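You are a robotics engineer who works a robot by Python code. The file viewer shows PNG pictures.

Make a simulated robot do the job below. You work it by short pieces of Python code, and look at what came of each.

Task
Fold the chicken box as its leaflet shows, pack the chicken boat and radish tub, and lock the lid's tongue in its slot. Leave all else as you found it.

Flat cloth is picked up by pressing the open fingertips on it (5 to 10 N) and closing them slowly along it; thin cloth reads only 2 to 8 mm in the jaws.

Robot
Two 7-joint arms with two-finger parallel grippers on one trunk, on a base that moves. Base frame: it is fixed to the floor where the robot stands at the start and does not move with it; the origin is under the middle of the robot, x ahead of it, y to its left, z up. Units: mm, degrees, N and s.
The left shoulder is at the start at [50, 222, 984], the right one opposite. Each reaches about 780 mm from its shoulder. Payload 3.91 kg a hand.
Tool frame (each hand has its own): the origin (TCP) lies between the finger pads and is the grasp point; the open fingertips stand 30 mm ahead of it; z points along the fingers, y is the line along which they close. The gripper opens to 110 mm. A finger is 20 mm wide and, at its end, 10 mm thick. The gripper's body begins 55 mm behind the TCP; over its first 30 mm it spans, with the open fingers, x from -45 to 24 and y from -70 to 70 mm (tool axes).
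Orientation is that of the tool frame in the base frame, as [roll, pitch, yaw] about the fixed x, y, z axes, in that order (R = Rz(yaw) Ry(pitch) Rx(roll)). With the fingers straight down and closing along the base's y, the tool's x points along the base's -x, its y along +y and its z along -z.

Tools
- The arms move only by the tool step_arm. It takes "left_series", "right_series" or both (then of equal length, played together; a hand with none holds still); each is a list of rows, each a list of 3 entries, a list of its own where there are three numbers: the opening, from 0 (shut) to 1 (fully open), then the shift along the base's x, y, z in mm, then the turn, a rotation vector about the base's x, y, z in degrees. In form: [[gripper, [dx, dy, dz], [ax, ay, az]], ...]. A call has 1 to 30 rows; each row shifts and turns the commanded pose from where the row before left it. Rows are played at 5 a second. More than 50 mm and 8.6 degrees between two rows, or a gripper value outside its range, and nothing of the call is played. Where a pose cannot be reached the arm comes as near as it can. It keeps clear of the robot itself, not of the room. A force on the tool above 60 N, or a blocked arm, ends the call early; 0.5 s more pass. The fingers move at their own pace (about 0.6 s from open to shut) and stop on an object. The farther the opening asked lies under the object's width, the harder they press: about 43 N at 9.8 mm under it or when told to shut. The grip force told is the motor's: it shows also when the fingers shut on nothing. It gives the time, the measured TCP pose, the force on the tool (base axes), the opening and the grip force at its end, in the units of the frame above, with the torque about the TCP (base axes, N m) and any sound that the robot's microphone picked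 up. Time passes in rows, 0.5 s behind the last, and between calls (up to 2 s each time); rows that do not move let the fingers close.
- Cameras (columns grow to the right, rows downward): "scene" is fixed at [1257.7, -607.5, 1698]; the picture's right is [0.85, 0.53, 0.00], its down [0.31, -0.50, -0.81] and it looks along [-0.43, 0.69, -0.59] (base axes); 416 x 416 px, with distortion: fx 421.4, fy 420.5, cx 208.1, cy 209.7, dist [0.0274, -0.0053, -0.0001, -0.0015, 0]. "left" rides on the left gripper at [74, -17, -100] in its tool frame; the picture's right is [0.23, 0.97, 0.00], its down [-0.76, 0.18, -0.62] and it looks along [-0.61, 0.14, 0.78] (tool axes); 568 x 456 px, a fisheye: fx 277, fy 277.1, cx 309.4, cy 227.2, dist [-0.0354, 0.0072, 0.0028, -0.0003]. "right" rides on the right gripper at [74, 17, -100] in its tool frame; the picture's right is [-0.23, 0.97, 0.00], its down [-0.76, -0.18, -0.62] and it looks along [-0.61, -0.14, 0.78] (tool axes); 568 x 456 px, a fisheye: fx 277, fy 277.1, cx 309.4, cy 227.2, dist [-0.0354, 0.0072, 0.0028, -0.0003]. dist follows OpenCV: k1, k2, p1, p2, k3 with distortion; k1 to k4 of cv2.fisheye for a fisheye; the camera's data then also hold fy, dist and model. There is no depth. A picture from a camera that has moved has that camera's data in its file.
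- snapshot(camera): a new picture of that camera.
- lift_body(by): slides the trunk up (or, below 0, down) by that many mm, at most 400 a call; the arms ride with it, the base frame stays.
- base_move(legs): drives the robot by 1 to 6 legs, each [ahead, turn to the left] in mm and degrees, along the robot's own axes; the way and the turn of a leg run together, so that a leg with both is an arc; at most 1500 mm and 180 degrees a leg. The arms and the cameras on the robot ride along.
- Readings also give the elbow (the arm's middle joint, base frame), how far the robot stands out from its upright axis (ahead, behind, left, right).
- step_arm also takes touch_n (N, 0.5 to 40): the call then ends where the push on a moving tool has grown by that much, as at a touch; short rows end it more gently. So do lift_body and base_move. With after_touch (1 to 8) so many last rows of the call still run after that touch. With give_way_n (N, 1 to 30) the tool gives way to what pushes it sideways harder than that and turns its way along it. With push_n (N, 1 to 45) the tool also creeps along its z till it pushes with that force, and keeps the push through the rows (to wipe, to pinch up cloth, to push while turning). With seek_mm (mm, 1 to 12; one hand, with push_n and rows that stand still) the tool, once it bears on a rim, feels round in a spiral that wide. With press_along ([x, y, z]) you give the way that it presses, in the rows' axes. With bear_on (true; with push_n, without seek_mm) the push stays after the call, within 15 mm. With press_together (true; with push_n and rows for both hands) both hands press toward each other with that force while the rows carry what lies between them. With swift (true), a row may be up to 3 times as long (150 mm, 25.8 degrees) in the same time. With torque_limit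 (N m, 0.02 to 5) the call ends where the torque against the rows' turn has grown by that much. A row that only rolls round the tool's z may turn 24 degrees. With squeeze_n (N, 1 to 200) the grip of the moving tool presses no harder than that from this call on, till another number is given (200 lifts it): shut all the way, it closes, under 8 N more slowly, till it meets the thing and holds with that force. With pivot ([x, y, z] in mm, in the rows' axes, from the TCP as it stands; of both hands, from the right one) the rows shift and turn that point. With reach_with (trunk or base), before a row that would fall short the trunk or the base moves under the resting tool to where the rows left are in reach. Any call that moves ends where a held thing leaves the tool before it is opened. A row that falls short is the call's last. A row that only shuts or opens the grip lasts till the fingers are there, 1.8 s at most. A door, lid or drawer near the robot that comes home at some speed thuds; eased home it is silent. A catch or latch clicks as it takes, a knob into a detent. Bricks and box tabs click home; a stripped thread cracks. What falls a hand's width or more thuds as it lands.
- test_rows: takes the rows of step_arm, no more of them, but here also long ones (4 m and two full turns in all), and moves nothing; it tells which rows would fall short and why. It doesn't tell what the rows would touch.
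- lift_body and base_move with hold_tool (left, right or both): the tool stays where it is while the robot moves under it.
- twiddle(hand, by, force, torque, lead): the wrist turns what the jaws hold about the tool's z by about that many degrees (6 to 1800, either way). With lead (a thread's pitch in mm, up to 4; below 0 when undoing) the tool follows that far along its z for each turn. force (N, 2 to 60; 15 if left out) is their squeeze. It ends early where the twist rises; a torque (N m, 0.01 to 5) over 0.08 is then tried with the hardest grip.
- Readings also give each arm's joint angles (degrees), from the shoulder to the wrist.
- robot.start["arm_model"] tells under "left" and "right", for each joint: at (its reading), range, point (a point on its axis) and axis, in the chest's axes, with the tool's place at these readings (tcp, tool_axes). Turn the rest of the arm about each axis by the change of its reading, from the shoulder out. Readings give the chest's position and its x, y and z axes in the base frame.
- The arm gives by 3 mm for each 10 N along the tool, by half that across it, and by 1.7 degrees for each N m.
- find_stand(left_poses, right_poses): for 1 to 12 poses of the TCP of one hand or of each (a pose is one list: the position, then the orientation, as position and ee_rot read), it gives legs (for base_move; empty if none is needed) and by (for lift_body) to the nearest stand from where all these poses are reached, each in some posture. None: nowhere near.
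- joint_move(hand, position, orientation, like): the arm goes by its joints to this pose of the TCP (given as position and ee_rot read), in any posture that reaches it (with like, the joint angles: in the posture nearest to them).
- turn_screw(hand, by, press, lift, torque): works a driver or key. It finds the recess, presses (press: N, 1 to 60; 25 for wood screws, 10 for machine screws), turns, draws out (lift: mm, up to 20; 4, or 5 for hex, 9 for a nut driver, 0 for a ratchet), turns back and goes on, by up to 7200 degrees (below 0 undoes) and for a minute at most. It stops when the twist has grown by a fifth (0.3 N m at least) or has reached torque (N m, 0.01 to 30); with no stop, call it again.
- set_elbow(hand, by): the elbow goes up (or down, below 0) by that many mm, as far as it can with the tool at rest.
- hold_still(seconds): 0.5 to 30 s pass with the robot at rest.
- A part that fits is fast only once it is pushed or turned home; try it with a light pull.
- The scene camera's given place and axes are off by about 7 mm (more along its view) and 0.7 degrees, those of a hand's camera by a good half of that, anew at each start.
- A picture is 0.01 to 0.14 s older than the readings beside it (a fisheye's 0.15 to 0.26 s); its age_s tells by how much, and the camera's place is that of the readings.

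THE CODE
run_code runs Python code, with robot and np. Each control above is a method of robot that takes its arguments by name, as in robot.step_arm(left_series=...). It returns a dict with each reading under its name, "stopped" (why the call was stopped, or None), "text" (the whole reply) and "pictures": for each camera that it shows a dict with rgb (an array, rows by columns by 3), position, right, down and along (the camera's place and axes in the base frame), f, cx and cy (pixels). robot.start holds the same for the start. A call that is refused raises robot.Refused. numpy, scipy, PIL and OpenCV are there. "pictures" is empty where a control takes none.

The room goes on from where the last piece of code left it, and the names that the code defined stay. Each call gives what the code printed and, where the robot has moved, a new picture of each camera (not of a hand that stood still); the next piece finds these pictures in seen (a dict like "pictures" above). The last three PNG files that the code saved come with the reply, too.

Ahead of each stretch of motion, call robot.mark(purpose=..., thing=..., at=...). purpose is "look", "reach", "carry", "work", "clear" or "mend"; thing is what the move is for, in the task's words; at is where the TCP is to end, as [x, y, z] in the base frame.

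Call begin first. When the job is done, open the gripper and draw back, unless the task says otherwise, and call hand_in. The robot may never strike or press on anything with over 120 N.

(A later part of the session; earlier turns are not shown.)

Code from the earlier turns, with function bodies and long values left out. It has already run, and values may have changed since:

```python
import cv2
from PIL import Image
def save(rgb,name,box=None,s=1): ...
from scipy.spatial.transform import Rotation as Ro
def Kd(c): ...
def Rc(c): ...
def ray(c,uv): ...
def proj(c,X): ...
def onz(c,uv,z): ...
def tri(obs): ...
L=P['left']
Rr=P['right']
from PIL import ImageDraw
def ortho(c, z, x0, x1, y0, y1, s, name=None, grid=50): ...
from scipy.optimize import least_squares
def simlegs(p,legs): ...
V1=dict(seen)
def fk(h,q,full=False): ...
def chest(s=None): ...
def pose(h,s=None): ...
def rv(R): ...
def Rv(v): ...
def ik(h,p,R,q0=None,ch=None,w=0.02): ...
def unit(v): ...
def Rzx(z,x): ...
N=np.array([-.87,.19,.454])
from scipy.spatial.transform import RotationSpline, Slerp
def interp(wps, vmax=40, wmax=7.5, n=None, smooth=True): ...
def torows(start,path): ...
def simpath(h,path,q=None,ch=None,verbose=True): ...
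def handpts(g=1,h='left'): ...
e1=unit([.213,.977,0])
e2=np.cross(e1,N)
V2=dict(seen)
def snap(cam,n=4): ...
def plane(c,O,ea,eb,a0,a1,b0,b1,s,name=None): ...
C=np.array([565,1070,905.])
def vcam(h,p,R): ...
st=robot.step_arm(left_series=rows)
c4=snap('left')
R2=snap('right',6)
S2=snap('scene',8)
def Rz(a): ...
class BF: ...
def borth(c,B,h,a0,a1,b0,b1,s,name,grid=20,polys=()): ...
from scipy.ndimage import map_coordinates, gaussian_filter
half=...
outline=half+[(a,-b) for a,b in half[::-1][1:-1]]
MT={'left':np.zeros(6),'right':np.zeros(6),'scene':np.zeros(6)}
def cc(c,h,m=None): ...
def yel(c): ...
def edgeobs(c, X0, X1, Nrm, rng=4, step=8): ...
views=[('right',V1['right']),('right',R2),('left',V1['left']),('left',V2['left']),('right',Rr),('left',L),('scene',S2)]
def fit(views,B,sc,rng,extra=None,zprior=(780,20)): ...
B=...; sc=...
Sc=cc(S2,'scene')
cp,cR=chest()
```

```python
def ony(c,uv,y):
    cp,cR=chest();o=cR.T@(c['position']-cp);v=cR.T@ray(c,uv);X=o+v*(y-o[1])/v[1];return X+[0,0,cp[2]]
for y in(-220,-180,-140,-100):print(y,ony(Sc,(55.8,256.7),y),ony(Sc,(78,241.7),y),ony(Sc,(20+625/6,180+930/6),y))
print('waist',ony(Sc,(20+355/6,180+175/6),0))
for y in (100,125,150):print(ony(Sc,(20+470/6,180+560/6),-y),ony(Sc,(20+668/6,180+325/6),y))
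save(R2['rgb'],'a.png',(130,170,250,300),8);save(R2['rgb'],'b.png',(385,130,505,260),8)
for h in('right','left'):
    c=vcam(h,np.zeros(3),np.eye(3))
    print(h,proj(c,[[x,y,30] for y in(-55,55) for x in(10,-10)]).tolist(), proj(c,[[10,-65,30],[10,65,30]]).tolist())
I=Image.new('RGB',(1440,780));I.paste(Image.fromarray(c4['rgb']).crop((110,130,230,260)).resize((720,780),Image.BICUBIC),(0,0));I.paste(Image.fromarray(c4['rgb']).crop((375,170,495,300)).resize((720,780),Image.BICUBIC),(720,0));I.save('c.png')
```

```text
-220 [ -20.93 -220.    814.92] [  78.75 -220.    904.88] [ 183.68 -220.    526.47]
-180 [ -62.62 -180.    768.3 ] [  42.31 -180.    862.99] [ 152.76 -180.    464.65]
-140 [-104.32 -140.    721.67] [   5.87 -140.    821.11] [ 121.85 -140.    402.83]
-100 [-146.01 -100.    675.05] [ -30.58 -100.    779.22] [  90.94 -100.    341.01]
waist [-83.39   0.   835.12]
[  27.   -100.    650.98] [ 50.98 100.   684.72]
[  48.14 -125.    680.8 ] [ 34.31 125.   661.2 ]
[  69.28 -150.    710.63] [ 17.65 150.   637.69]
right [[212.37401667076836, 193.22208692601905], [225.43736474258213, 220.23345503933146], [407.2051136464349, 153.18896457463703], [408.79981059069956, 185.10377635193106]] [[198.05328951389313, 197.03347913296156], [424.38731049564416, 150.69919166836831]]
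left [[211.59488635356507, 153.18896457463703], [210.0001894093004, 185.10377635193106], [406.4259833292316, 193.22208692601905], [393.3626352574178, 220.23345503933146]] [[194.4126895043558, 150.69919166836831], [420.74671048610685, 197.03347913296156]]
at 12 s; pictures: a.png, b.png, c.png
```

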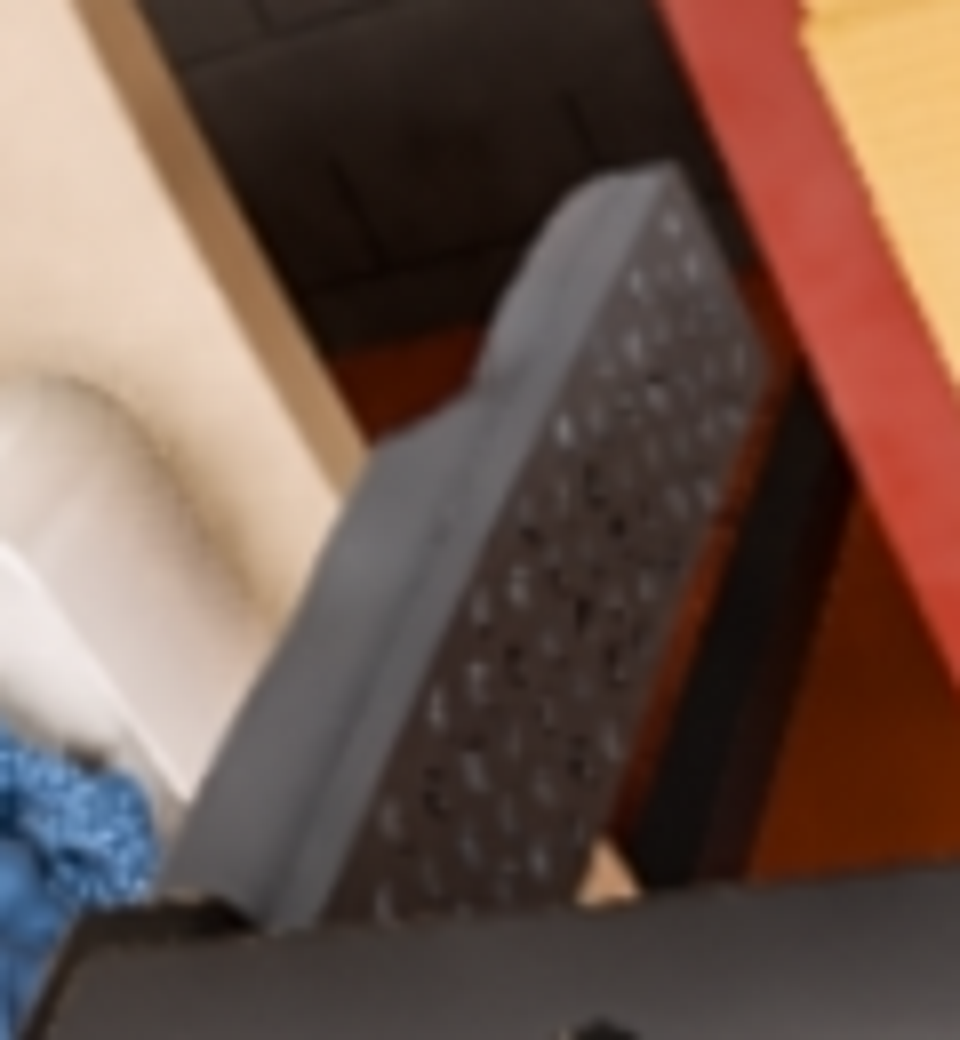

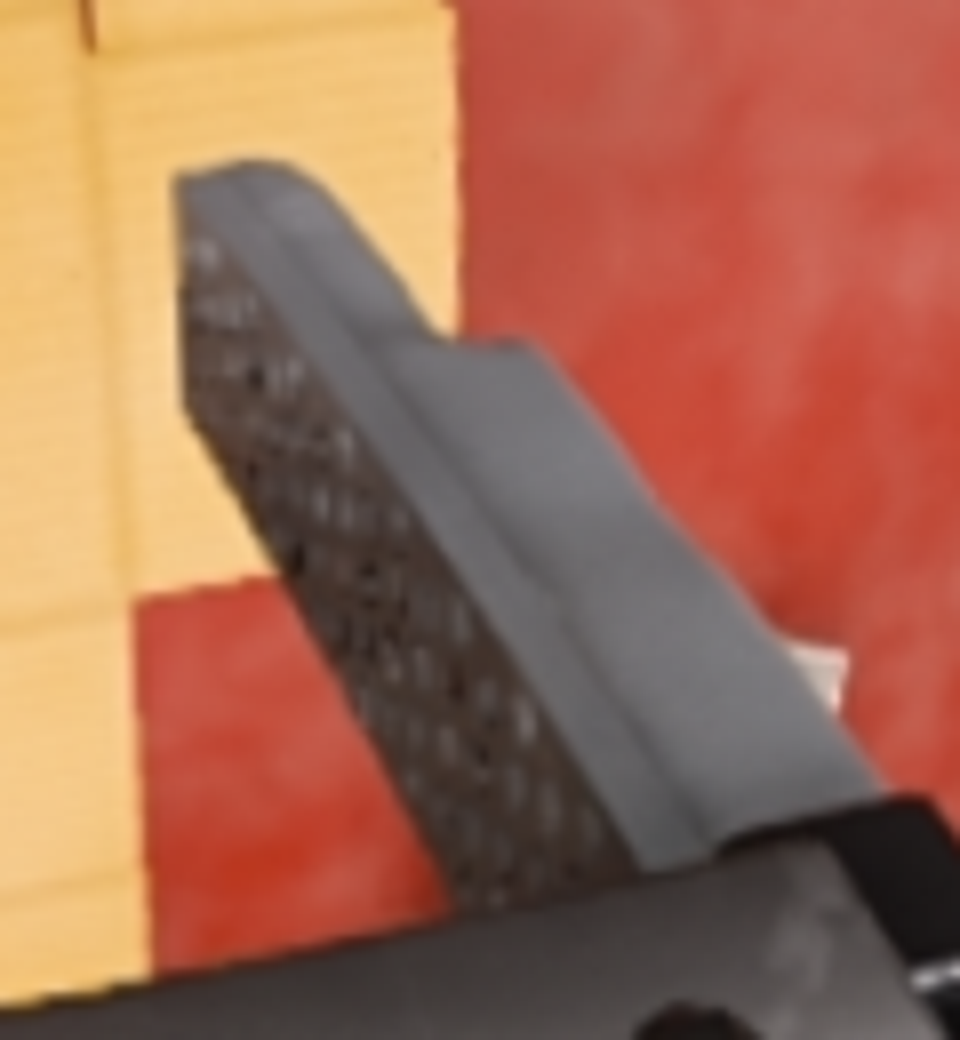

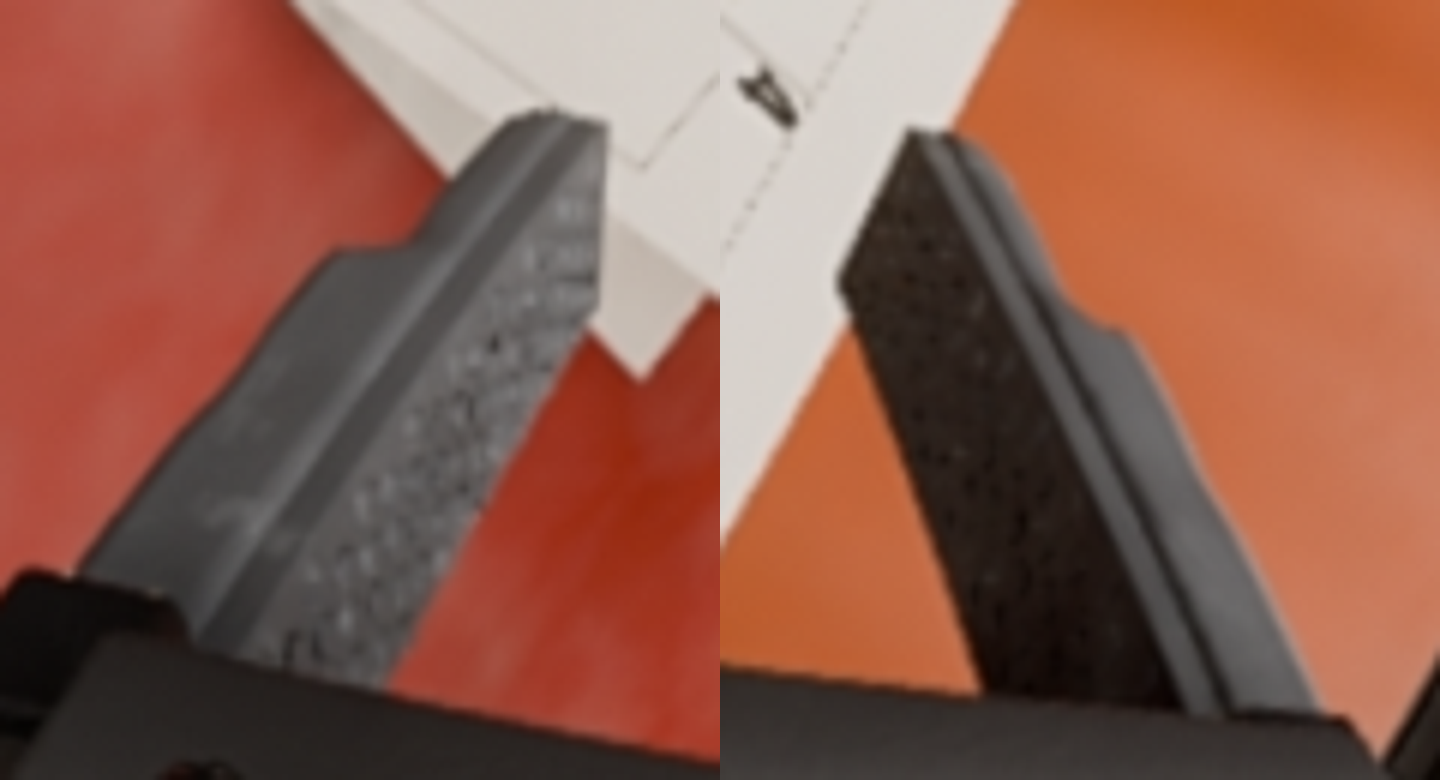

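```python
FT={'right':np.array([(213.3,189.5),(226,216),(406,151.8),(407.4,180.8)]),'left':np.array([(211.2,150.2),(209.2,180.8),(405.8,190.5),(394.2,217)])}
def ftres(M):
    return np.concatenate([(proj(cc(vcam(h,np.zeros(3),np.eye(3)),h,M[h]),[[x,y,31] for y in(-55,55) for x in(10,-10)])-FT[h]).ravel()/1.0 for h in FT])
views=[('right',R2),('left',V2['left']),('right',Rr),('left',L),('scene',S2)]
for rng in(4,4): B,sc=fit(views,B,sc,rng,ftres)
print(B.O,B.psi,sc,MT,ftres(MT))
SG={'left':1,'right':-1}
def Rside(h,tin=0,tfw=0,yaw=0):
    # closing along a, camera outward; tin: fingers point inward; tfw: fingers point ahead
    s=SG[h];return B.R@Rv([0,-tfw,0])@Rv([-s*tin,0,0])@Rz(yaw)@Rzx([0,0,-1],[0,s,0])
def at(pl,R,tp=(0,0,30)): return B.w(pl)-R@np.array(tp,float)
def tip(h,tp=(0,0,30),s=None):
    p,R=pose(h,s);return B.l(p+R@np.array(tp,float))
G={'left':1.,'right':1.}
def plan(vmax=40,wmax=7.5,smooth=True,**W):
    paths={};n=0
    for h,w in W.items(): n=max(n,len(interp([(*pose(h),G[h])]+list(w),vmax,wmax)))
    while True:
        kw={}
        for h,w in W.items():
            paths[h]=interp([(*pose(h),G[h])]+list(w),vmax,wmax,n,smooth);kw[h+'_series']=torows(pose(h),paths[h])
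        if all(np.linalg.norm(r[1])<49.5 and np.linalg.norm(r[2])<8.5 for v in kw.values() for r in v):break
        n+=1
    return kw,paths
def test(kw):
    t=robot.test_rows(**{k:v for k,v in kw.items() if k.endswith('series')})['text'];return t
def rep(hs=('left','right')):
    for h in hs: print(h,'tip',tip(h),'F',np.array(st[h+'_force'])@B.R,'T',np.array(st[h+'_torque'])@B.R,'w',st[h+'_grip_width'],'gf',st[h+'_gripper_force'])
    known=('clock','left_','right_','trunk','robot x','stands','chest','left joints','right joints')
    ex=[l for l in st['text'].split('\n') if not l.startswith(known) or 'mean' in l]
    if ex or st['stopped']: print('  >>',st['stopped'],ex)
def run(kw,quiet=False,**o):
    global st
    st=robot.step_arm(**kw,**o)
    for h in G:
        if h+'_series' in kw: G[h]=kw[h+'_series'][-1][0]
    if not quiet: rep()
    return st
RL=Rside('left');RRt=Rside('right')
p,R=pose('left');sl=Slerp([0,1],Ro.from_matrix([R,RL]))
kw,paths=plan(left=[([470,700,1020],sl(.5).as_matrix(),1),(at([40,218,100],RL),RL,.6),(at([75,212,35],RL),RL,.6)],right=[(at([75,-55,35],RRt),RRt,.6)])
print(len(paths['left']),test(kw))
for h in paths: print(simpath(h,paths[h],verbose=False)[-1])
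for pp,RR,g in paths['left']:
    X=handpts()@RR.T+pp-C
    d=np.c_[np.maximum(abs(X@e1)-215,0),np.maximum(abs(X@e2)-165,0),X@N]
    print(round(np.linalg.norm(d,axis=1).min()),end=' ')
```

```text
[(149, 0.16), (127, 0.13), (72, 0.16), (15, 0.19), (226, 0.18)]
[(152, 0.16), (125, 0.13), (71, 0.15), (15, 0.24), (226, 0.18)]
[795.37 243.08 777.66] 12.888793521731614 1.0080704225988801 {'left': array([ 0.93,  1.42,  1.04,  0.09, -0.23, -0.02]), 'right': array([-0.56,  1.36, -0.84, -0.11,  0.25, -0.2 ]), 'scene': array([ -3.72,   0.51, -19.08,   0.63,  -0.39,  -0.25])} [-0.07 -0.23 -0.08  0.25  0.03 -1.44  0.16  1.2  -0.02 -0.29  0.39  1.13
  0.26 -0.49 -1.08  0.28]
18 right hand would fall short: row 11, 12, 13, 14, 15, 16, 17, 18 (row 11: joint 7 at its end (1 is at the shoulder); short by 15.0 mm and 4.0 degrees; another posture of the arm reaches the last pose; with reach_with the robot looks for a place from which the rows are in reach)
(array([ 83.03,  23.44, -94.24,  60.82,  87.79, -80.77, -51.21]), np.float64(0.0023236768023587374), np.float64(0.000697899249085409))
(array([ 112.24,    8.4 , -147.  ,   90.88,  -98.67,   32.  , -172.  ]), np.float64(31.13990112299489), np.float64(27.849529084806818))
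119 100 95 99 112 133 159 191 202 212 229 251 276 298 315 329 341 355
at 12 s; pictures: scene
```

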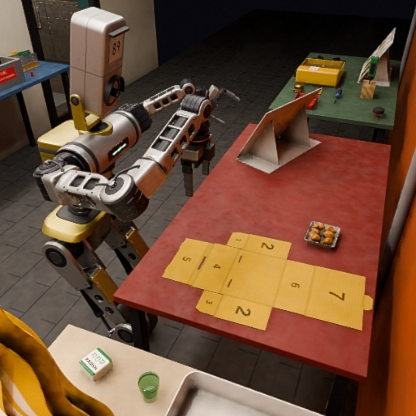

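```python
pr=at([50,-55,95],RRt)
print(ik('right',pr,RRt,[83,15,-94,60,88,-80,-51]))
print(ik('right',pr,RRt,[100,15,-75,60,100,-80,-51]))
print(ik('right',at([75,-212,0],RRt),RRt,[100,15,-75,60,100,-80,-51]))
for h in('left','right'):
    for q in ([83,23,-94,60,88,-80,-51],[83,23,-74,60,88,-80,-51],[83,23,-94,60,68,-80,-51]):
        T,A,pts=fk(h,q,True);print(h,T,A[:,0],A[:,2],pts[3])
```

```text
(array([ 88.27,  19.54, -91.56,  67.25,  89.32, -87.4 , -43.23]), np.float64(0.0018756498746530061), np.float64(0.0))
(array([ 88.96,  19.51, -92.78,  67.25,  90.3 , -86.73, -43.23]), np.float64(0.002242344700985466), np.float64(0.0010631905788164734))
(array([ 78.96,  31.14, -93.55,  55.27,  87.42, -77.02, -66.26]), np.float64(0.0018864815790536858), np.float64(0.0007127787973845207))
left [ 569.55  160.73 -271.78] [-0.03  1.   -0.01] [ 0.01 -0.01 -1.  ] [329.46 320.15 -35.76]
left [ 603.4   110.79 -169.99] [-0.04  0.94 -0.33] [ 0.15 -0.32 -0.93] [330.03 320.81 -28.87]
left [ 609.82  210.56 -260.91] [0.   0.97 0.26] [ 0.22  0.25 -0.94] [329.46 320.15 -35.76]
right [ 569.47 -160.78 -271.83] [-0.03 -1.   -0.01] [ 0.01  0.01 -1.  ] [ 329.44 -320.19  -35.72]
right [ 603.34 -110.82 -170.06] [-0.04 -0.94 -0.33] [ 0.15  0.32 -0.93] [ 330.   -320.85  -28.84]
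right [ 609.75 -210.61 -260.95] [ 0.   -0.97  0.26] [ 0.22 -0.25 -0.94] [ 329.44 -320.19  -35.72]
at 12 s; pictures: none, as the robot has not moved
```

```python
robot.mark(purpose='reach',thing='chicken box',at=pr.tolist())
st=robot.joint_move(hand='right',position=pr.tolist(),orientation=Ro.from_matrix(RRt).as_euler('xyz',degrees=True).tolist(),like=[85,19.5,-86,67,86,-90,-43]);rep();print(st['right_joint angles'])
R5=snap('right')
p,R=pose('left');sl=Slerp([0,1],Ro.from_matrix([R,RL]))
kw,paths=plan(left=[([470,700,1020],sl(.5).as_matrix(),1),(at([40,218,100],RL),RL,.6),(at([75,212,25],RL),RL,.6)],right=[(at([75,-55,25],RRt),RRt,.6)])
t=test(kw);print(t)
if 'short' not in t:
    robot.mark(purpose='reach',thing='chicken box',at=at([75,212,25],RL).tolist())
    run(kw)
```

```text
left tip [-224.38  725.96  222.29] F [0. 0. 0.] T [0.   0.02 0.01] w 109.8 gf 0.1
right tip [ 51.67 -57.19  93.84] F [ 0.28 -0.58 -0.3 ] T [ 0.02 -0.03 -0.05] w 110.1 gf 0.0
[86.9, 19.7, -89.1, 67.1, 87.4, -88.5, -43.3]
every row is in reach
left tip [ 76.19 212.38  23.14] F [-0.94 -0.09 -0.4 ] T [0.   0.01 0.03] w 65.9 gf 0.1
right tip [ 72.73 -52.98  25.64] F [ 0.43 -0.82 -0.1 ] T [-0.02  0.02 -0.02] w 64.9 gf 0.1
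at 23 s; pictures: scene, right, left
```

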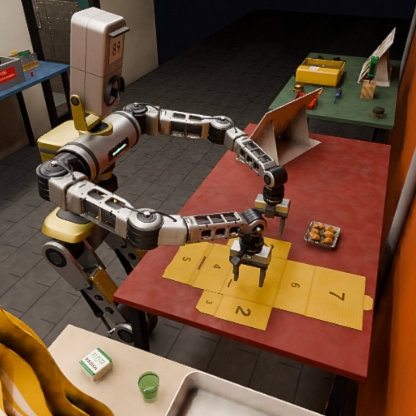

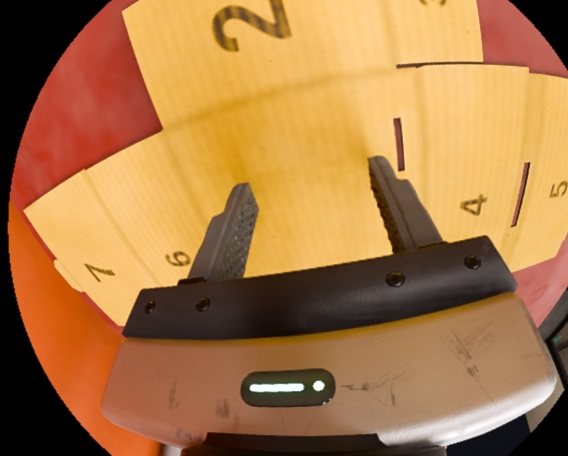

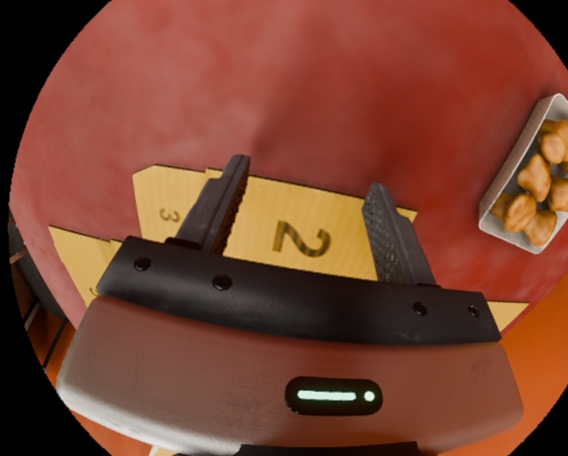

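```python
R6=snap('right',6);L6=snap('left',6)
views=[('right',R2),('left',V2['left']),('right',Rr),('left',L),('scene',S2),('right',R5),('right',R6)]
for rng in(6,4): B,sc=fit(views,B,sc,rng,ftres)
print(B.O,B.psi,sc,MT)
ol=[np.array(outline)*sc]
borth(cc(L6,'left'),B,0,-70,180,100,260,5,'a.png',polys=ol)
borth(cc(R6,'right'),B,0,-120,200,-200,60,4,'b.png',polys=ol)
save(L6['rgb'],'c.png',(220,150,430,240),6)
```

```text
[(147, 0.39), (119, 0.32), (68, 0.35), (14, 0.22), (224, 0.19), (103, 1.13), (58, 1.33)]
[(150, 0.47), (127, 0.34), (71, 0.37), (14, 0.19), (226, 0.18), (111, 1.11), (72, 1.21)]
[791.79 241.93 782.08] 13.127716096007974 1.003899630575948 {'left': array([ 1.35,  2.45, -0.09,  0.37, -0.47, -0.04]), 'right': array([-1.46,  0.62, -3.79, -0.21,  0.25, -0.18]), 'scene': array([ -3.46,  -1.2 , -15.34,   0.69,  -0.57,  -0.4 ])}
at 23 s; pictures: a.png, b.png, c.png
```

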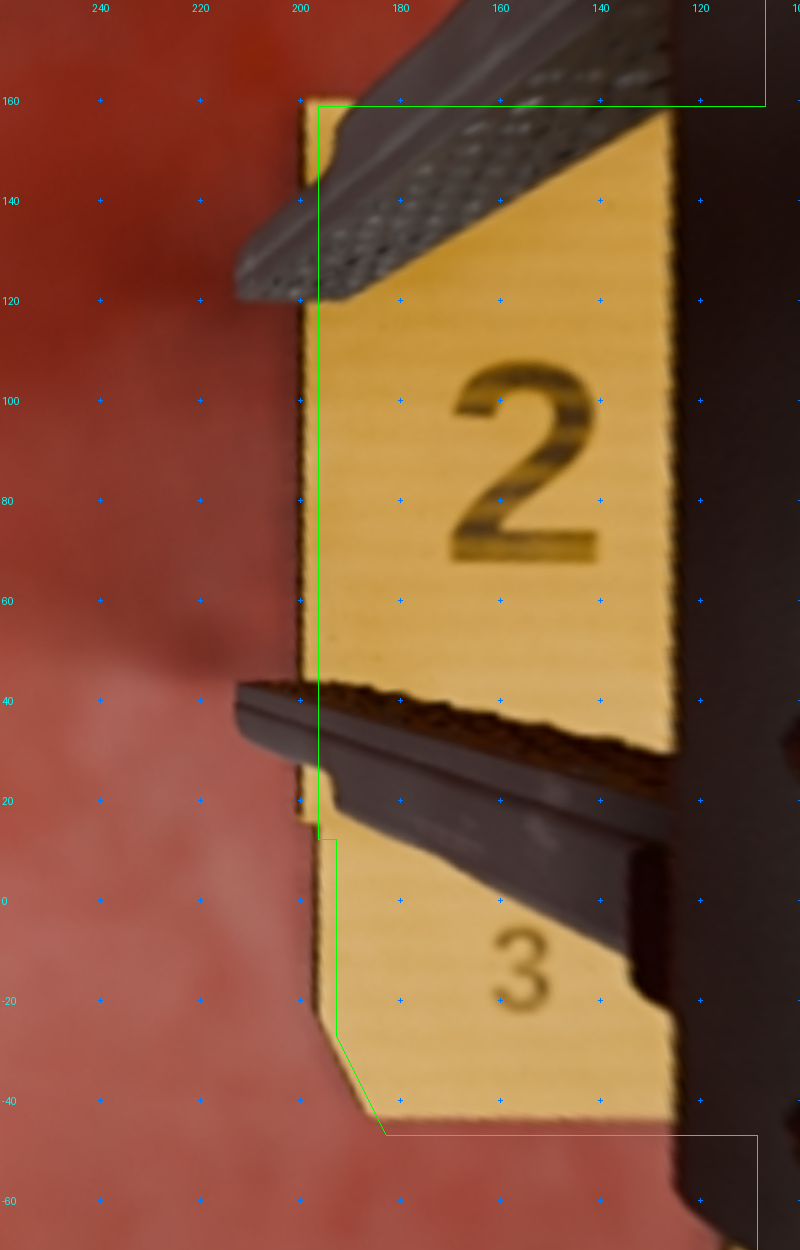

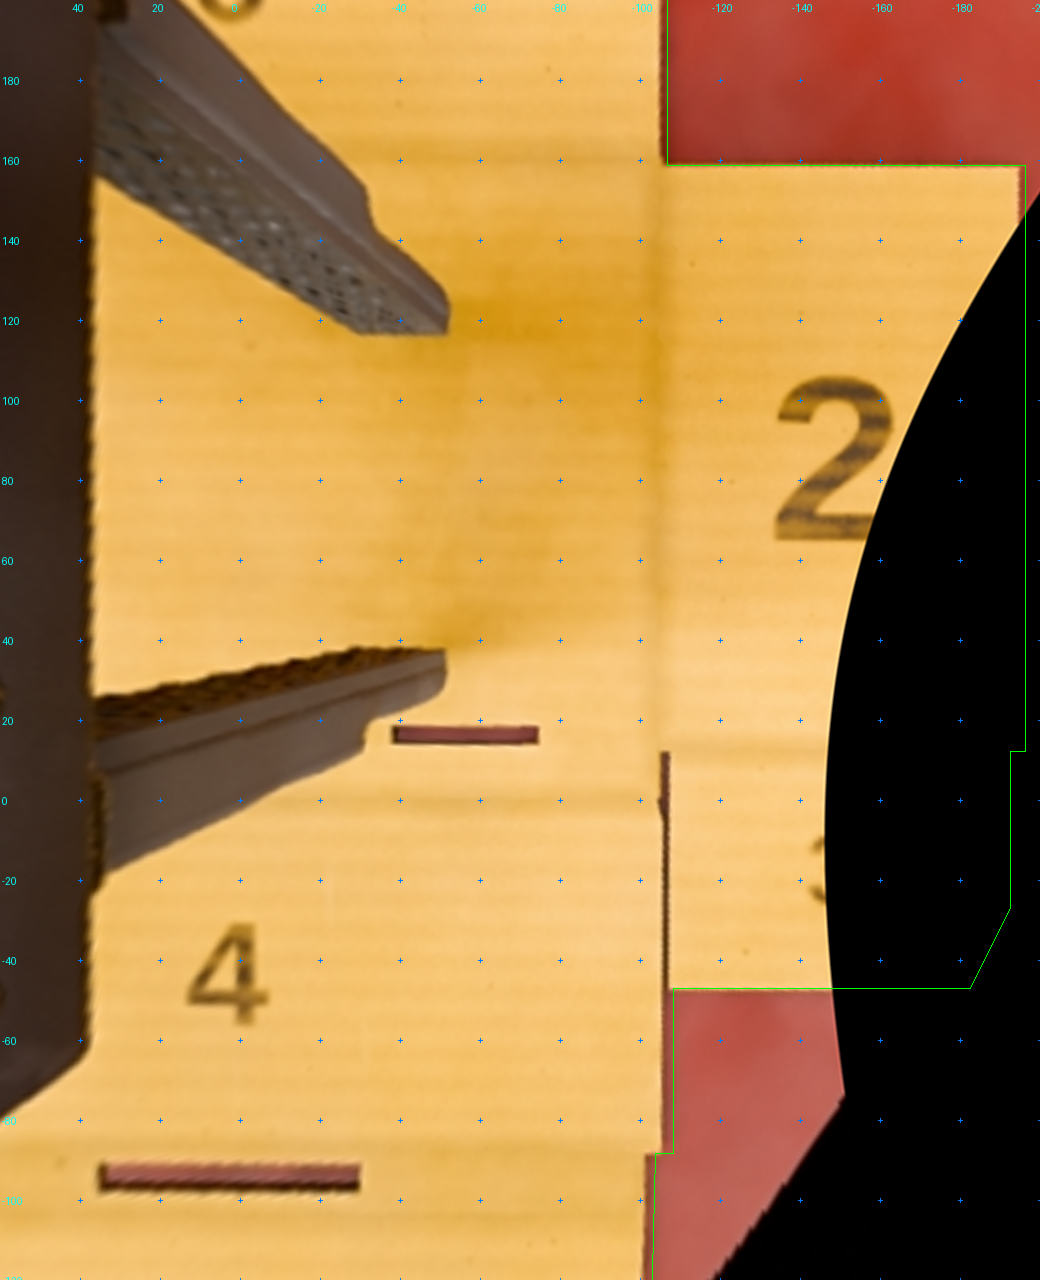

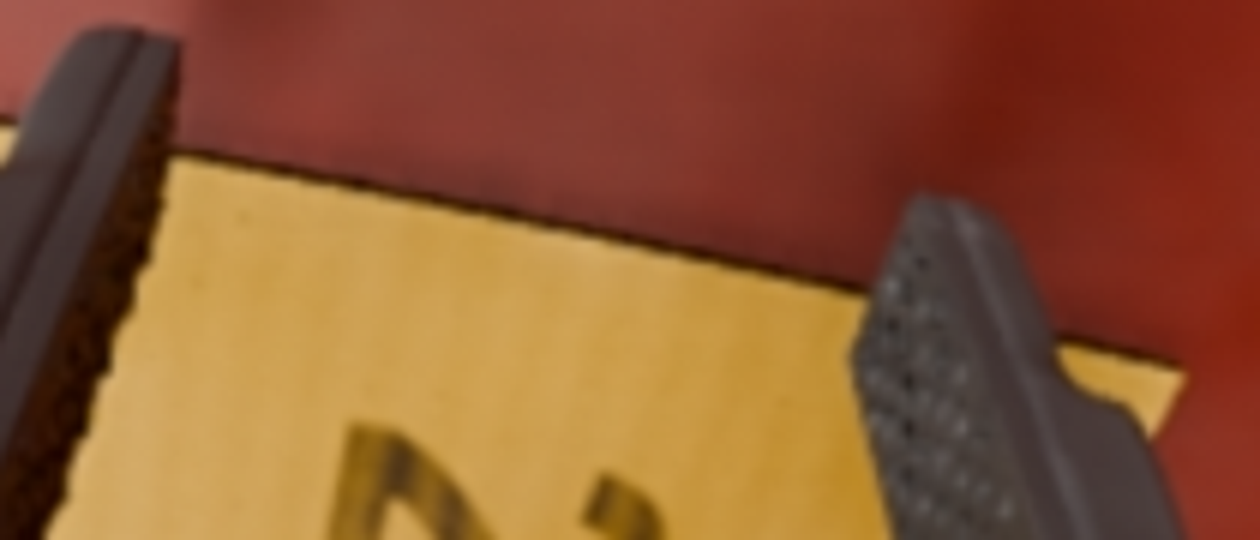

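```python
MT['left']=np.array([0.93,1.42,1.04,0.09,-0.23,-0.02]);MT['right']=np.array([-0.56,1.36,-0.84,-0.11,0.25,-0.2])
B=BF(B.w([1,2.4,0]),13.0);sc=1
rep()
def rel(h,d,n=1,g=None,turn=(0,0,0)):
    return {h+'_series':[[G[h] if g is None else g,(B.R@np.array(d,float)/n).tolist(),(B.R@np.array(turn,float)/n).tolist()]]*n}
robot.mark(purpose='work',thing='chicken box: hold the floor panel down',at=at([75,-55,0],RRt).tolist())
run(rel('right',[0,0,-32],8),touch_n=3)
run(rel('right',[0,0,0],4),push_n=20,bear_on=True)
robot.mark(purpose='reach',thing='chicken box: left side wall',at=at([75,211,-3],RL).tolist())
run(rel('left',[0,0,-32],8),touch_n=2)
for h in G: print(rv(pose(h)[1]@Rside(h).T)@B.R)
```

```text
left tip [ 79.34 210.15  18.72] F [-0.94 -0.09 -0.4 ] T [0.   0.01 0.03] w 65.9 gf 0.1
right tip [ 75.38 -55.2   21.22] F [ 0.43 -0.82 -0.1 ] T [-0.01  0.02 -0.02] w 64.9 gf 0.1
left tip [ 79.49 210.49  19.02] F [-0.39  0.09  0.8 ] T [ 0.02 -0.    0.  ] w 65.9 gf 0.1
right tip [ 74.56 -55.85   1.42] F [ 0.67 -0.67  0.8 ] T [-0.02  0.    0.01] w 64.9 gf 0.0
  >> stopped in row 7 (right hand): the force on the tool changed by as much as was asked; the commanded pose now lies on the row's line, as far along as the tool got ["stopped in row 7 (right hand): the force on the tool changed by as much as was asked; the commanded pose now lies on the row's line, as far along as the tool got"]
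left tip [ 76.62 208.93  20.52] F [-0.19 -0.37 -1.3 ] T [ 0.01 -0.01  0.  ] w 65.9 gf 0.1
right tip [ 74.71 -55.82   1.12] F [-4.37 -3.81 19.7 ] T [-0.05  0.27  0.01] w 65.0 gf 0.4
  >> None ['left_mean force: [-0.12, -0.16, -0.06]', 'right_mean force: [-1.09, -2.93, 13.29]']
left tip [ 78.18 209.28  -1.48] F [ 0.37 -0.6  -0.6 ] T [ 0.01  0.03 -0.02] w 65.9 gf 0.0
right tip [ 74.73 -55.77   1.12] F [-2.23 -3.9  19.7 ] T [-0.05  0.27 -0.01] w 65.0 gf 0.2
  >> stopped in row 8 (left hand): the force on the tool changed by as much as was asked; the commanded pose now lies on the row's line, as far along as the tool got ["stopped in row 8 (left hand): the force on the tool changed by as much as was asked; the commanded pose now lies on the row's line, as far along as the tool got"]
[ 0.2  0.1 -0.2]
[-0.3 -0.1 -0.3]
at 27 s; pictures: scene, right, left
```

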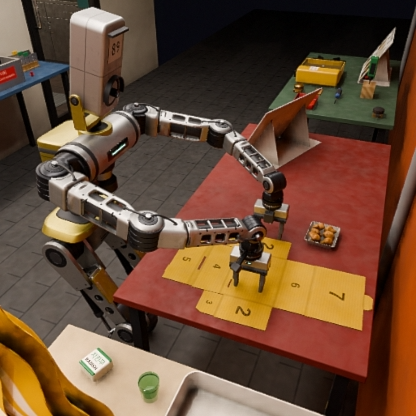

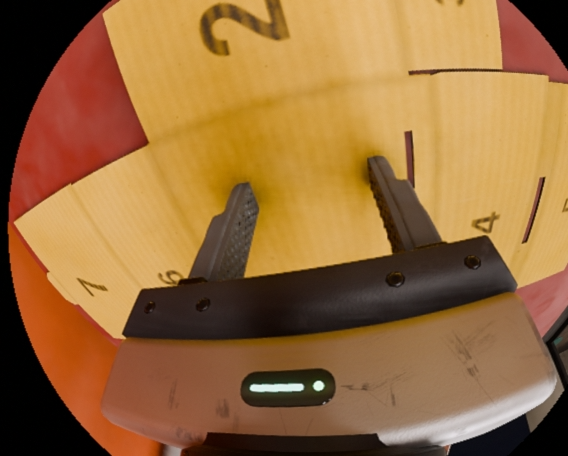

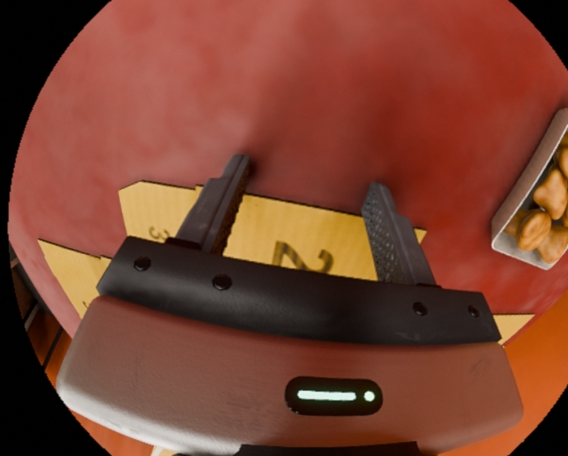

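```python
B=BF(B.O+[0,0,1.3],B.psi)
robot.mark(purpose='work',thing='chicken box: fold the left side wall up',at=at([78,85,80],RL).tolist())
run(rel('left',[0,-8,-0.2],6),touch_n=4)
t0=tip('left');print(t0)
def arcrows(h,pts,g=None):
    return {h+'_series':[[G[h] if g is None else g,(B.R@(np.array(q)-np.array(p))).tolist(),[0,0,0]] for p,q in zip(pts,pts[1:])]}
def wallpt(th,comp,s=1,r0=(89.5,-1.2)):
    t=np.radians(th);r=r0[0]-comp
    return np.array([0,s*(r*np.cos(t)-r0[1]*np.sin(t)),r*np.sin(t)+r0[1]*np.cos(t)])
if 202<t0[1]<208.5 and st['stopped']:
    pts=[wallpt(0,0),wallpt(0,1.3),wallpt(1,1.5)]+[wallpt(t,1.5) for t in(4,9,15,21,25)]
    run(arcrows('left',pts))
```

```text
left tip [ 78.09 206.49  -3.68] F [-0.16  0.65  0.3 ] T [ 0.01 -0.    0.01] w 65.9 gf 0.1
right tip [ 74.73 -55.77  -0.18] F [-2.46 -3.54 19.4 ] T [-0.04  0.3   0.04] w 65.0 gf 0.0
  >> stopped in row 6 (left hand): the force on the tool changed by as much as was asked; the commanded pose now lies on the row's line, as far along as the tool got ["stopped in row 6 (left hand): the force on the tool changed by as much as was asked; the commanded pose now lies on the row's line, as far along as the tool got"]
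[ 78.09 206.49  -3.68]
left tip [ 78.95 196.17  31.52] F [-0.07  0.12 -0.2 ] T [-0.01 -0.01 -0.01] w 65.9 gf 0.0
right tip [ 74.75 -55.68  -0.18] F [-2.99 -3.62 18.5 ] T [-0.04  0.29  0.02] w 65.0 gf 0.7
at 32 s; pictures: scene, left
```

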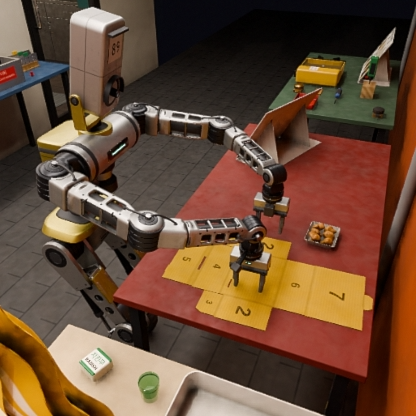

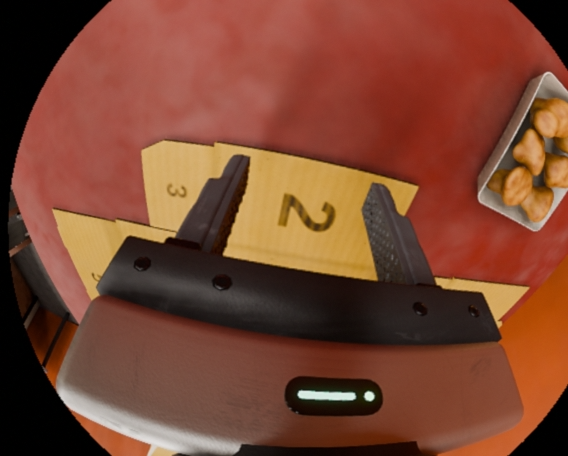

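```python
def panels(A):
    # fold angles in degrees; mid-plane at c=-1.5
    g=lambda k:A.get(k,0);out={}
    def hinge(T,p,ax,ang):
        R=Rv(np.array(ax,float)*ang);p=np.array([*p,-1.5]);return (T[0]@R,T[1]+T[0]@(p-R@p))
    def put(n,T,pts,c=0): out[n]=np.array([[*p,c] for p in pts],float)@T[0].T+T[1];out['T'+n]=T
    T0=(np.eye(3),np.zeros(3))
    put('floor',T0,[(0,106),(159.5,106),(159.5,-106),(0,-106)])
    for n,s in(('l',1),('r',-1)):
        put('slot'+n,T0,[(14.5,s*40.5),(19,s*40.5),(19,s*77),(14.5,s*77)])
        T=hinge(T0,(0,s*106),(s,0,0),g('w'+n));put('w'+n,T,[(12,s*106),(12,s*195.5),(158,s*195.5),(158,s*106)])
        T=hinge(T,(13,0),(0,1,0),g('e'+n));put('e'+n,T,[(13,s*109),(-47,s*109),(-47,s*182),(-27,s*192),(13,s*192)])
    T=hinge(T0,(0,0),(0,1,0),g('f'));put('f',T,[(0,108),(-88,108),(-88,-108),(0,-108)])
    T=hinge(T,(-86.5,0),(0,1,0),g('s'));put('s',T,[(-86.5,103.5),(-103.5,103.2),(-103.5,-103.2),(-86.5,-103.5)]);put('slot',T,[(-91,32.5),(-97.5,32.5),(-97.5,-32.5),(-91,-32.5)])
    T=hinge(T,(-103.5,0),(0,1,0),g('i'));hh=[(-103.5,103.2),(-188.5,101),(-188.5,76),(-191.5,74),(-191.5,43),(-188.5,41)];put('i',T,hh+[(a,-b) for a,b in hh[::-1]])
    T=hinge(T0,(159.5,0),(0,-1,0),g('b'));put('b',T,[(159.5,106.5),(250,106.5),(250,-106.5),(159.5,-106.5)])
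    T=hinge(T,(250,0),(0,-1,0),g('lid'));put('lid',T,[(250,108),(404,108),(404,-108),(250,-108)])
    T=hinge(T,(403,0),(0,-1,0),g('t'));put('t',T,[(403,30),(415,29),(429,17),(429,-17),(415,-29),(403,-30)])
    return out
def over(c,h,A,name,box=None,s=2,only=None,Bx=None):
    c=cc(c,h);Bx=Bx or B;box=box or(0,0,c['rgb'].shape[1],c['rgb'].shape[0])
    I=Image.fromarray(np.asarray(c['rgb']).astype(np.uint8)).crop(box);I=I.resize((int(I.width*s),int(I.height*s)),Image.BICUBIC);d=ImageDraw.Draw(I)
    if A is not None:
      for n,po in panels(A).items():
        if n[0]=='T' or(only and n not in only):continue
        for p,q in zip(po,np.roll(po,-1,0)):
            uv=(proj(c,Bx.w(np.linspace(p,q,12)))+.5-box[:2])*s;d.line([tuple(u) for u in uv],fill=(0,255,255))
    I.save(name)
L7=snap('left');S7=snap('scene',6)
over(L7,'left',{},'a.png',(100,100,460,300),3.5)
over(S7,'scene',{},'b.png',(150,200,390,350),5)
```

```text
at 32 s; pictures: a.png, b.png
```

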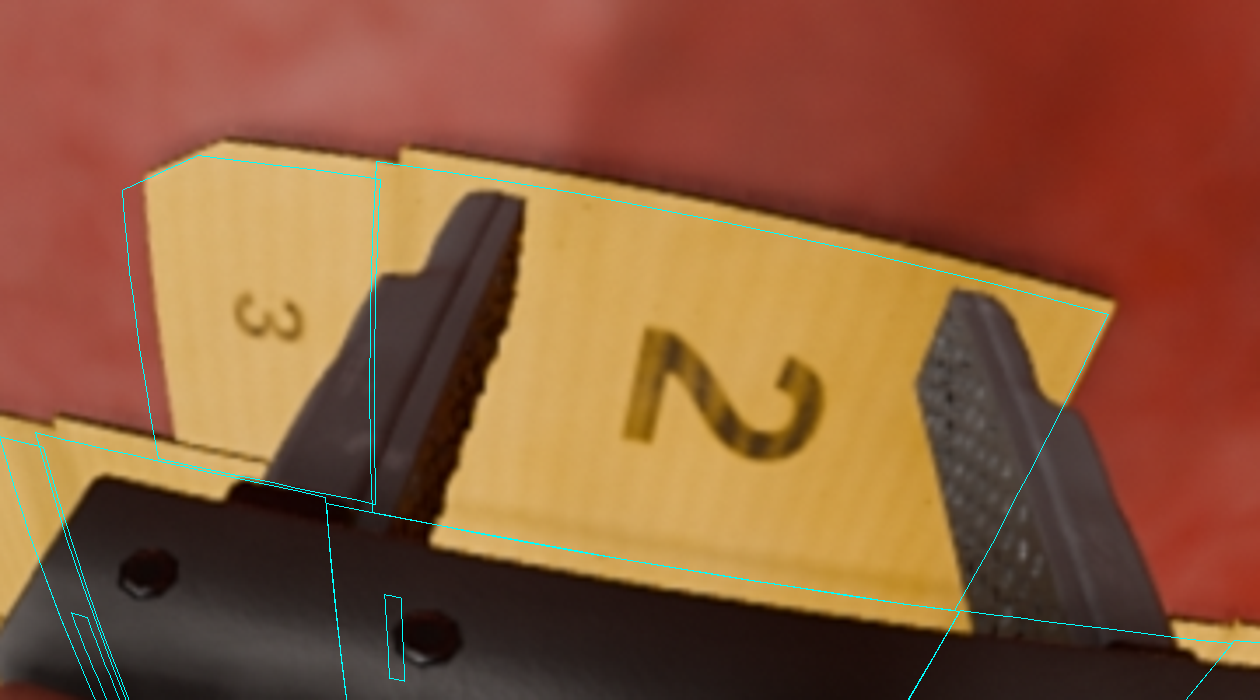

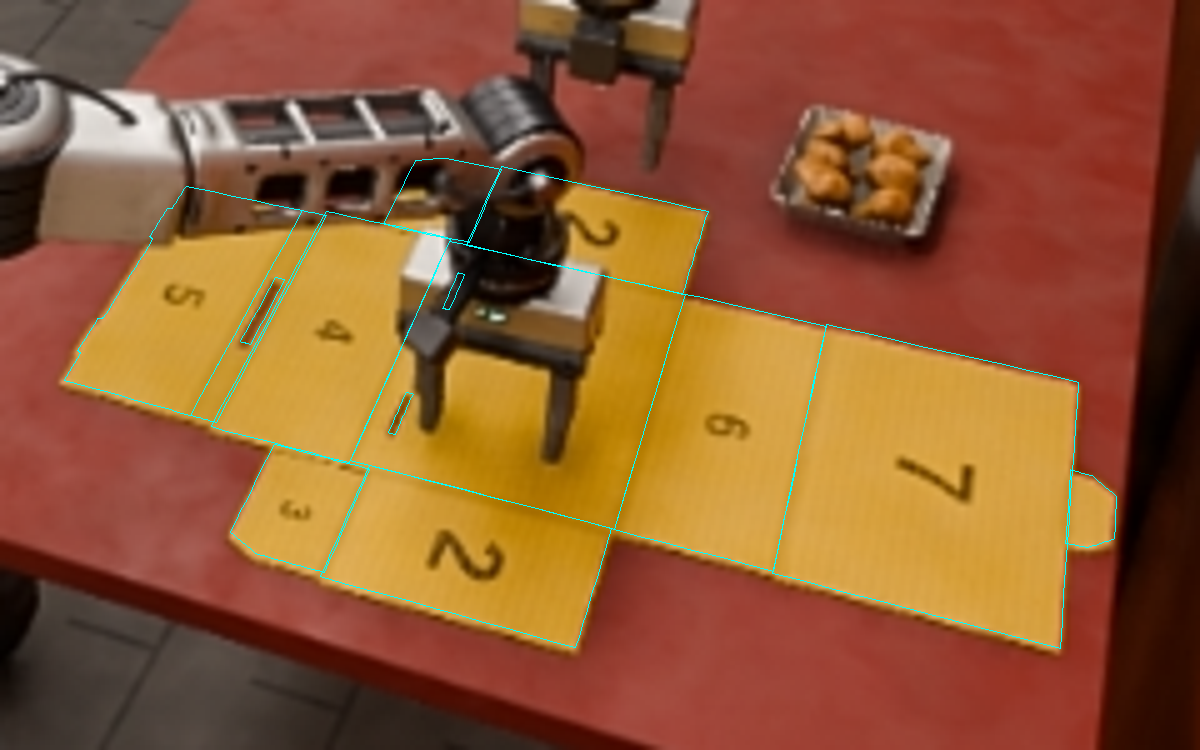

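```python
robot.mark(purpose='mend',thing='chicken box: left side wall',at=at([78,209,-3],RL).tolist())
run(arcrows('left',[(0,0,0),(0,7,-6),(0,12,-16),(0,14,-26)]),quiet=True)
run(rel('left',[0,0,-14],5),touch_n=2)
robot.mark(purpose='work',thing='chicken box: fold the left side wall up',at=at([78,85,80],RL).tolist())
def along(v): return (B.R@unit(v)).tolist()
run(rel('left',[0,0,0],8),push_n=9,press_along=along([0,-1,0]))
if abs(tip('left')[1]-206)<3:
    run(arcrows('left',[(0,0,0),(0,0,2),(0,0,4),(0,-.2,6),(0,-.4,8),(0,-.4,8),(0,-.4,8)]),push_n=9,press_along=along([0,-1,-.05]))
```

```text
left tip [ 77.25 210.11  -3.28] F [-0.58  0.13 -0.2 ] T [-0.03  0.02 -0.02] w 65.9 gf 0.1
right tip [ 74.85 -55.7   -0.18] F [-2.7  -3.69 18.5 ] T [-0.07  0.29  0.01] w 65.0 gf 0.3
  >> stopped in row 5 (left hand): the force on the tool changed by as much as was asked; the commanded pose now lies on the row's line, as far along as the tool got ["stopped in row 5 (left hand): the force on the tool changed by as much as was asked; the commanded pose now lies on the row's line, as far along as the tool got"]
left tip [ 79.5  205.4   -2.27] F [-0.16  8.66  0.  ] T [ 0.25 -0.01 -0.1 ] w 65.8 gf 0.0
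right tip [ 74.85 -55.8   -0.18] F [-3.   -4.54 18.4 ] T [-0.03  0.3   0.07] w 65.0 gf 0.1
  >> None ['left_mean force: [-1.27, 6.37, 0.95]', 'right_mean force: [-1.94, -4.83, 19.24]']
left tip [ 79.36 205.23   4.43] F [ 1.1  10.11 -0.4 ] T [ 0.29 -0.04 -0.12] w 65.8 gf 0.1
right tip [ 74.85 -55.8   -0.18] F [-3.25 -4.28 19.4 ] T [-0.06  0.3   0.07] w 65.0 gf 0.0
  >> None ['left_mean force: [-0.75, 9.23, 0.04]', 'right_mean force: [-2.08, -4.52, 19.33]']
at 38 s; pictures: scene, left
```

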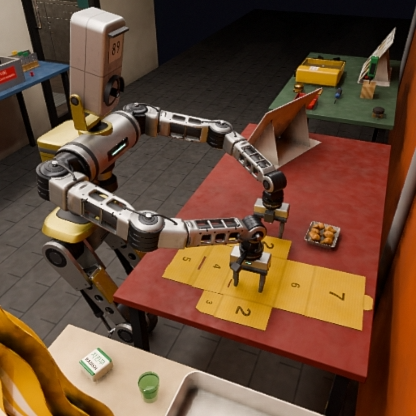

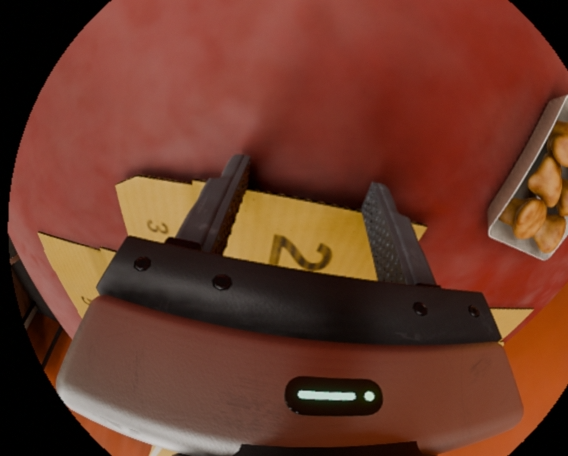

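```python
def rep(hs=('left','right')):
    for h in hs: print(h,'tip',tip(h),'F',np.array(st.get(h+'_mean force',st[h+'_force']))@B.R,'T',np.array(st[h+'_torque'])@B.R,'w',st[h+'_grip_width'],'gf',st[h+'_gripper_force'])
    known=('clock','left_','right_','trunk','robot x','stands','chest','left joints','right joints')
    ex=[l[:150] for l in st['text'].split('\n') if not l.startswith(known)]
    if ex: print('  >>',ex)
def Fb(h): return np.array(st.get(h+'_mean force',st[h+'_force']))@B.R
def wallarc(h,t0,t1,f=8,still=3,step=5):
    s=SG[h];n=int(np.ceil(abs(t1-t0)/step));m=np.radians((t0+t1)/2)
    pts=[wallpt(t,0,s) for t in np.linspace(t0,t1,n+1)];pts+=[pts[-1]]*still
    run(arcrows(h,pts),quiet=True,push_n=f,press_along=along([0,-s*np.cos(m),-np.sin(m)]));rep([h])
    t=np.radians(t1);F=Fb(h);fr=s*F[1]*np.cos(t)+F[2]*np.sin(t);print('  radial',round(fr,2),'tangential',round(s*F[1]*np.sin(t)-F[2]*np.cos(t),2));return fr
if wallarc('left',5,30)>4: wallarc('left',30,60)
```

```text
left tip [ 79.53 170.82  35.02] F [0.19 0.43 0.14] T [-0.01  0.01 -0.01] w 65.9 gf 0.0
  radial 0.44 tangential 0.09
at 40 s; pictures: scene, left
```

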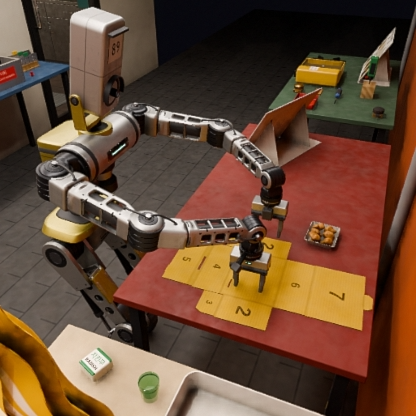

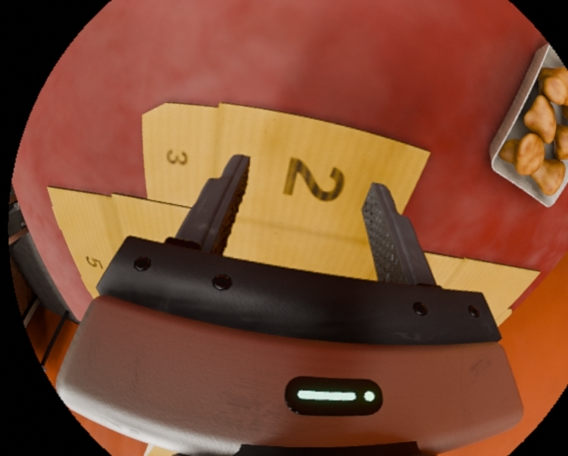

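```python
L8=snap('left');S8=snap('scene',6)
over(L8,'left',{},'a.png',(40,80,550,300),2.7)
over(S8,'scene',{},'b.png',(200,200,330,280),9)
print(st['text'])
```

```text
clock: 40.0
left_position: [831.4, 428.8, 848.4]
left_ee_rot: [-179.8, -0.1, 103.0]
left_force: [-0.2, 0.1, -0.4]
left_mean force: [0.09, 0.46, 0.14]
left_torque: [-0.01, 0.01, -0.01]
left_grip_width: 65.9
left_gripper_force: 0.0
left_joint angles: [82.6, 17.1, -91.9, 56.8, 86.2, -83.0, -48.9]
left_elbow: [572.7, 545.2, 1076.3]
right_position: [877.6, 207.2, 813.2]
right_ee_rot: [-179.9, -0.3, -77.3]
right_force: [-2.6, -4.6, 19.7]
right_mean force: [-2.07, -4.41, 19.59]
right_still pressing with: 20
right_torque: [-0.09, 0.27, 0.07]
right_grip_width: 65.0
right_gripper_force: 0.2
right_joint angles: [78.1, 12.3, -90.6, 51.2, 82.6, -80.5, -51.2]
right_elbow: [687.3, -1.6, 1050.3]
left joints allow a turn about the tool's z of: [120.0, -220.0]
trunk travel left (down, up): [-356.0, 127.0]
robot x, y, heading: [298.5, 187.5, 11.9]
stands out: [625.0, 293.0, 354.0, 328.0]
chest position: [299.3, 189.4, 1113.8]
chest axes: [[0.9785, 0.206, 0.002], [-0.206, 0.9785, -0.0001], [-0.002, -0.0004, 1.0]]
at 40 s; pictures: a.png, b.png
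```

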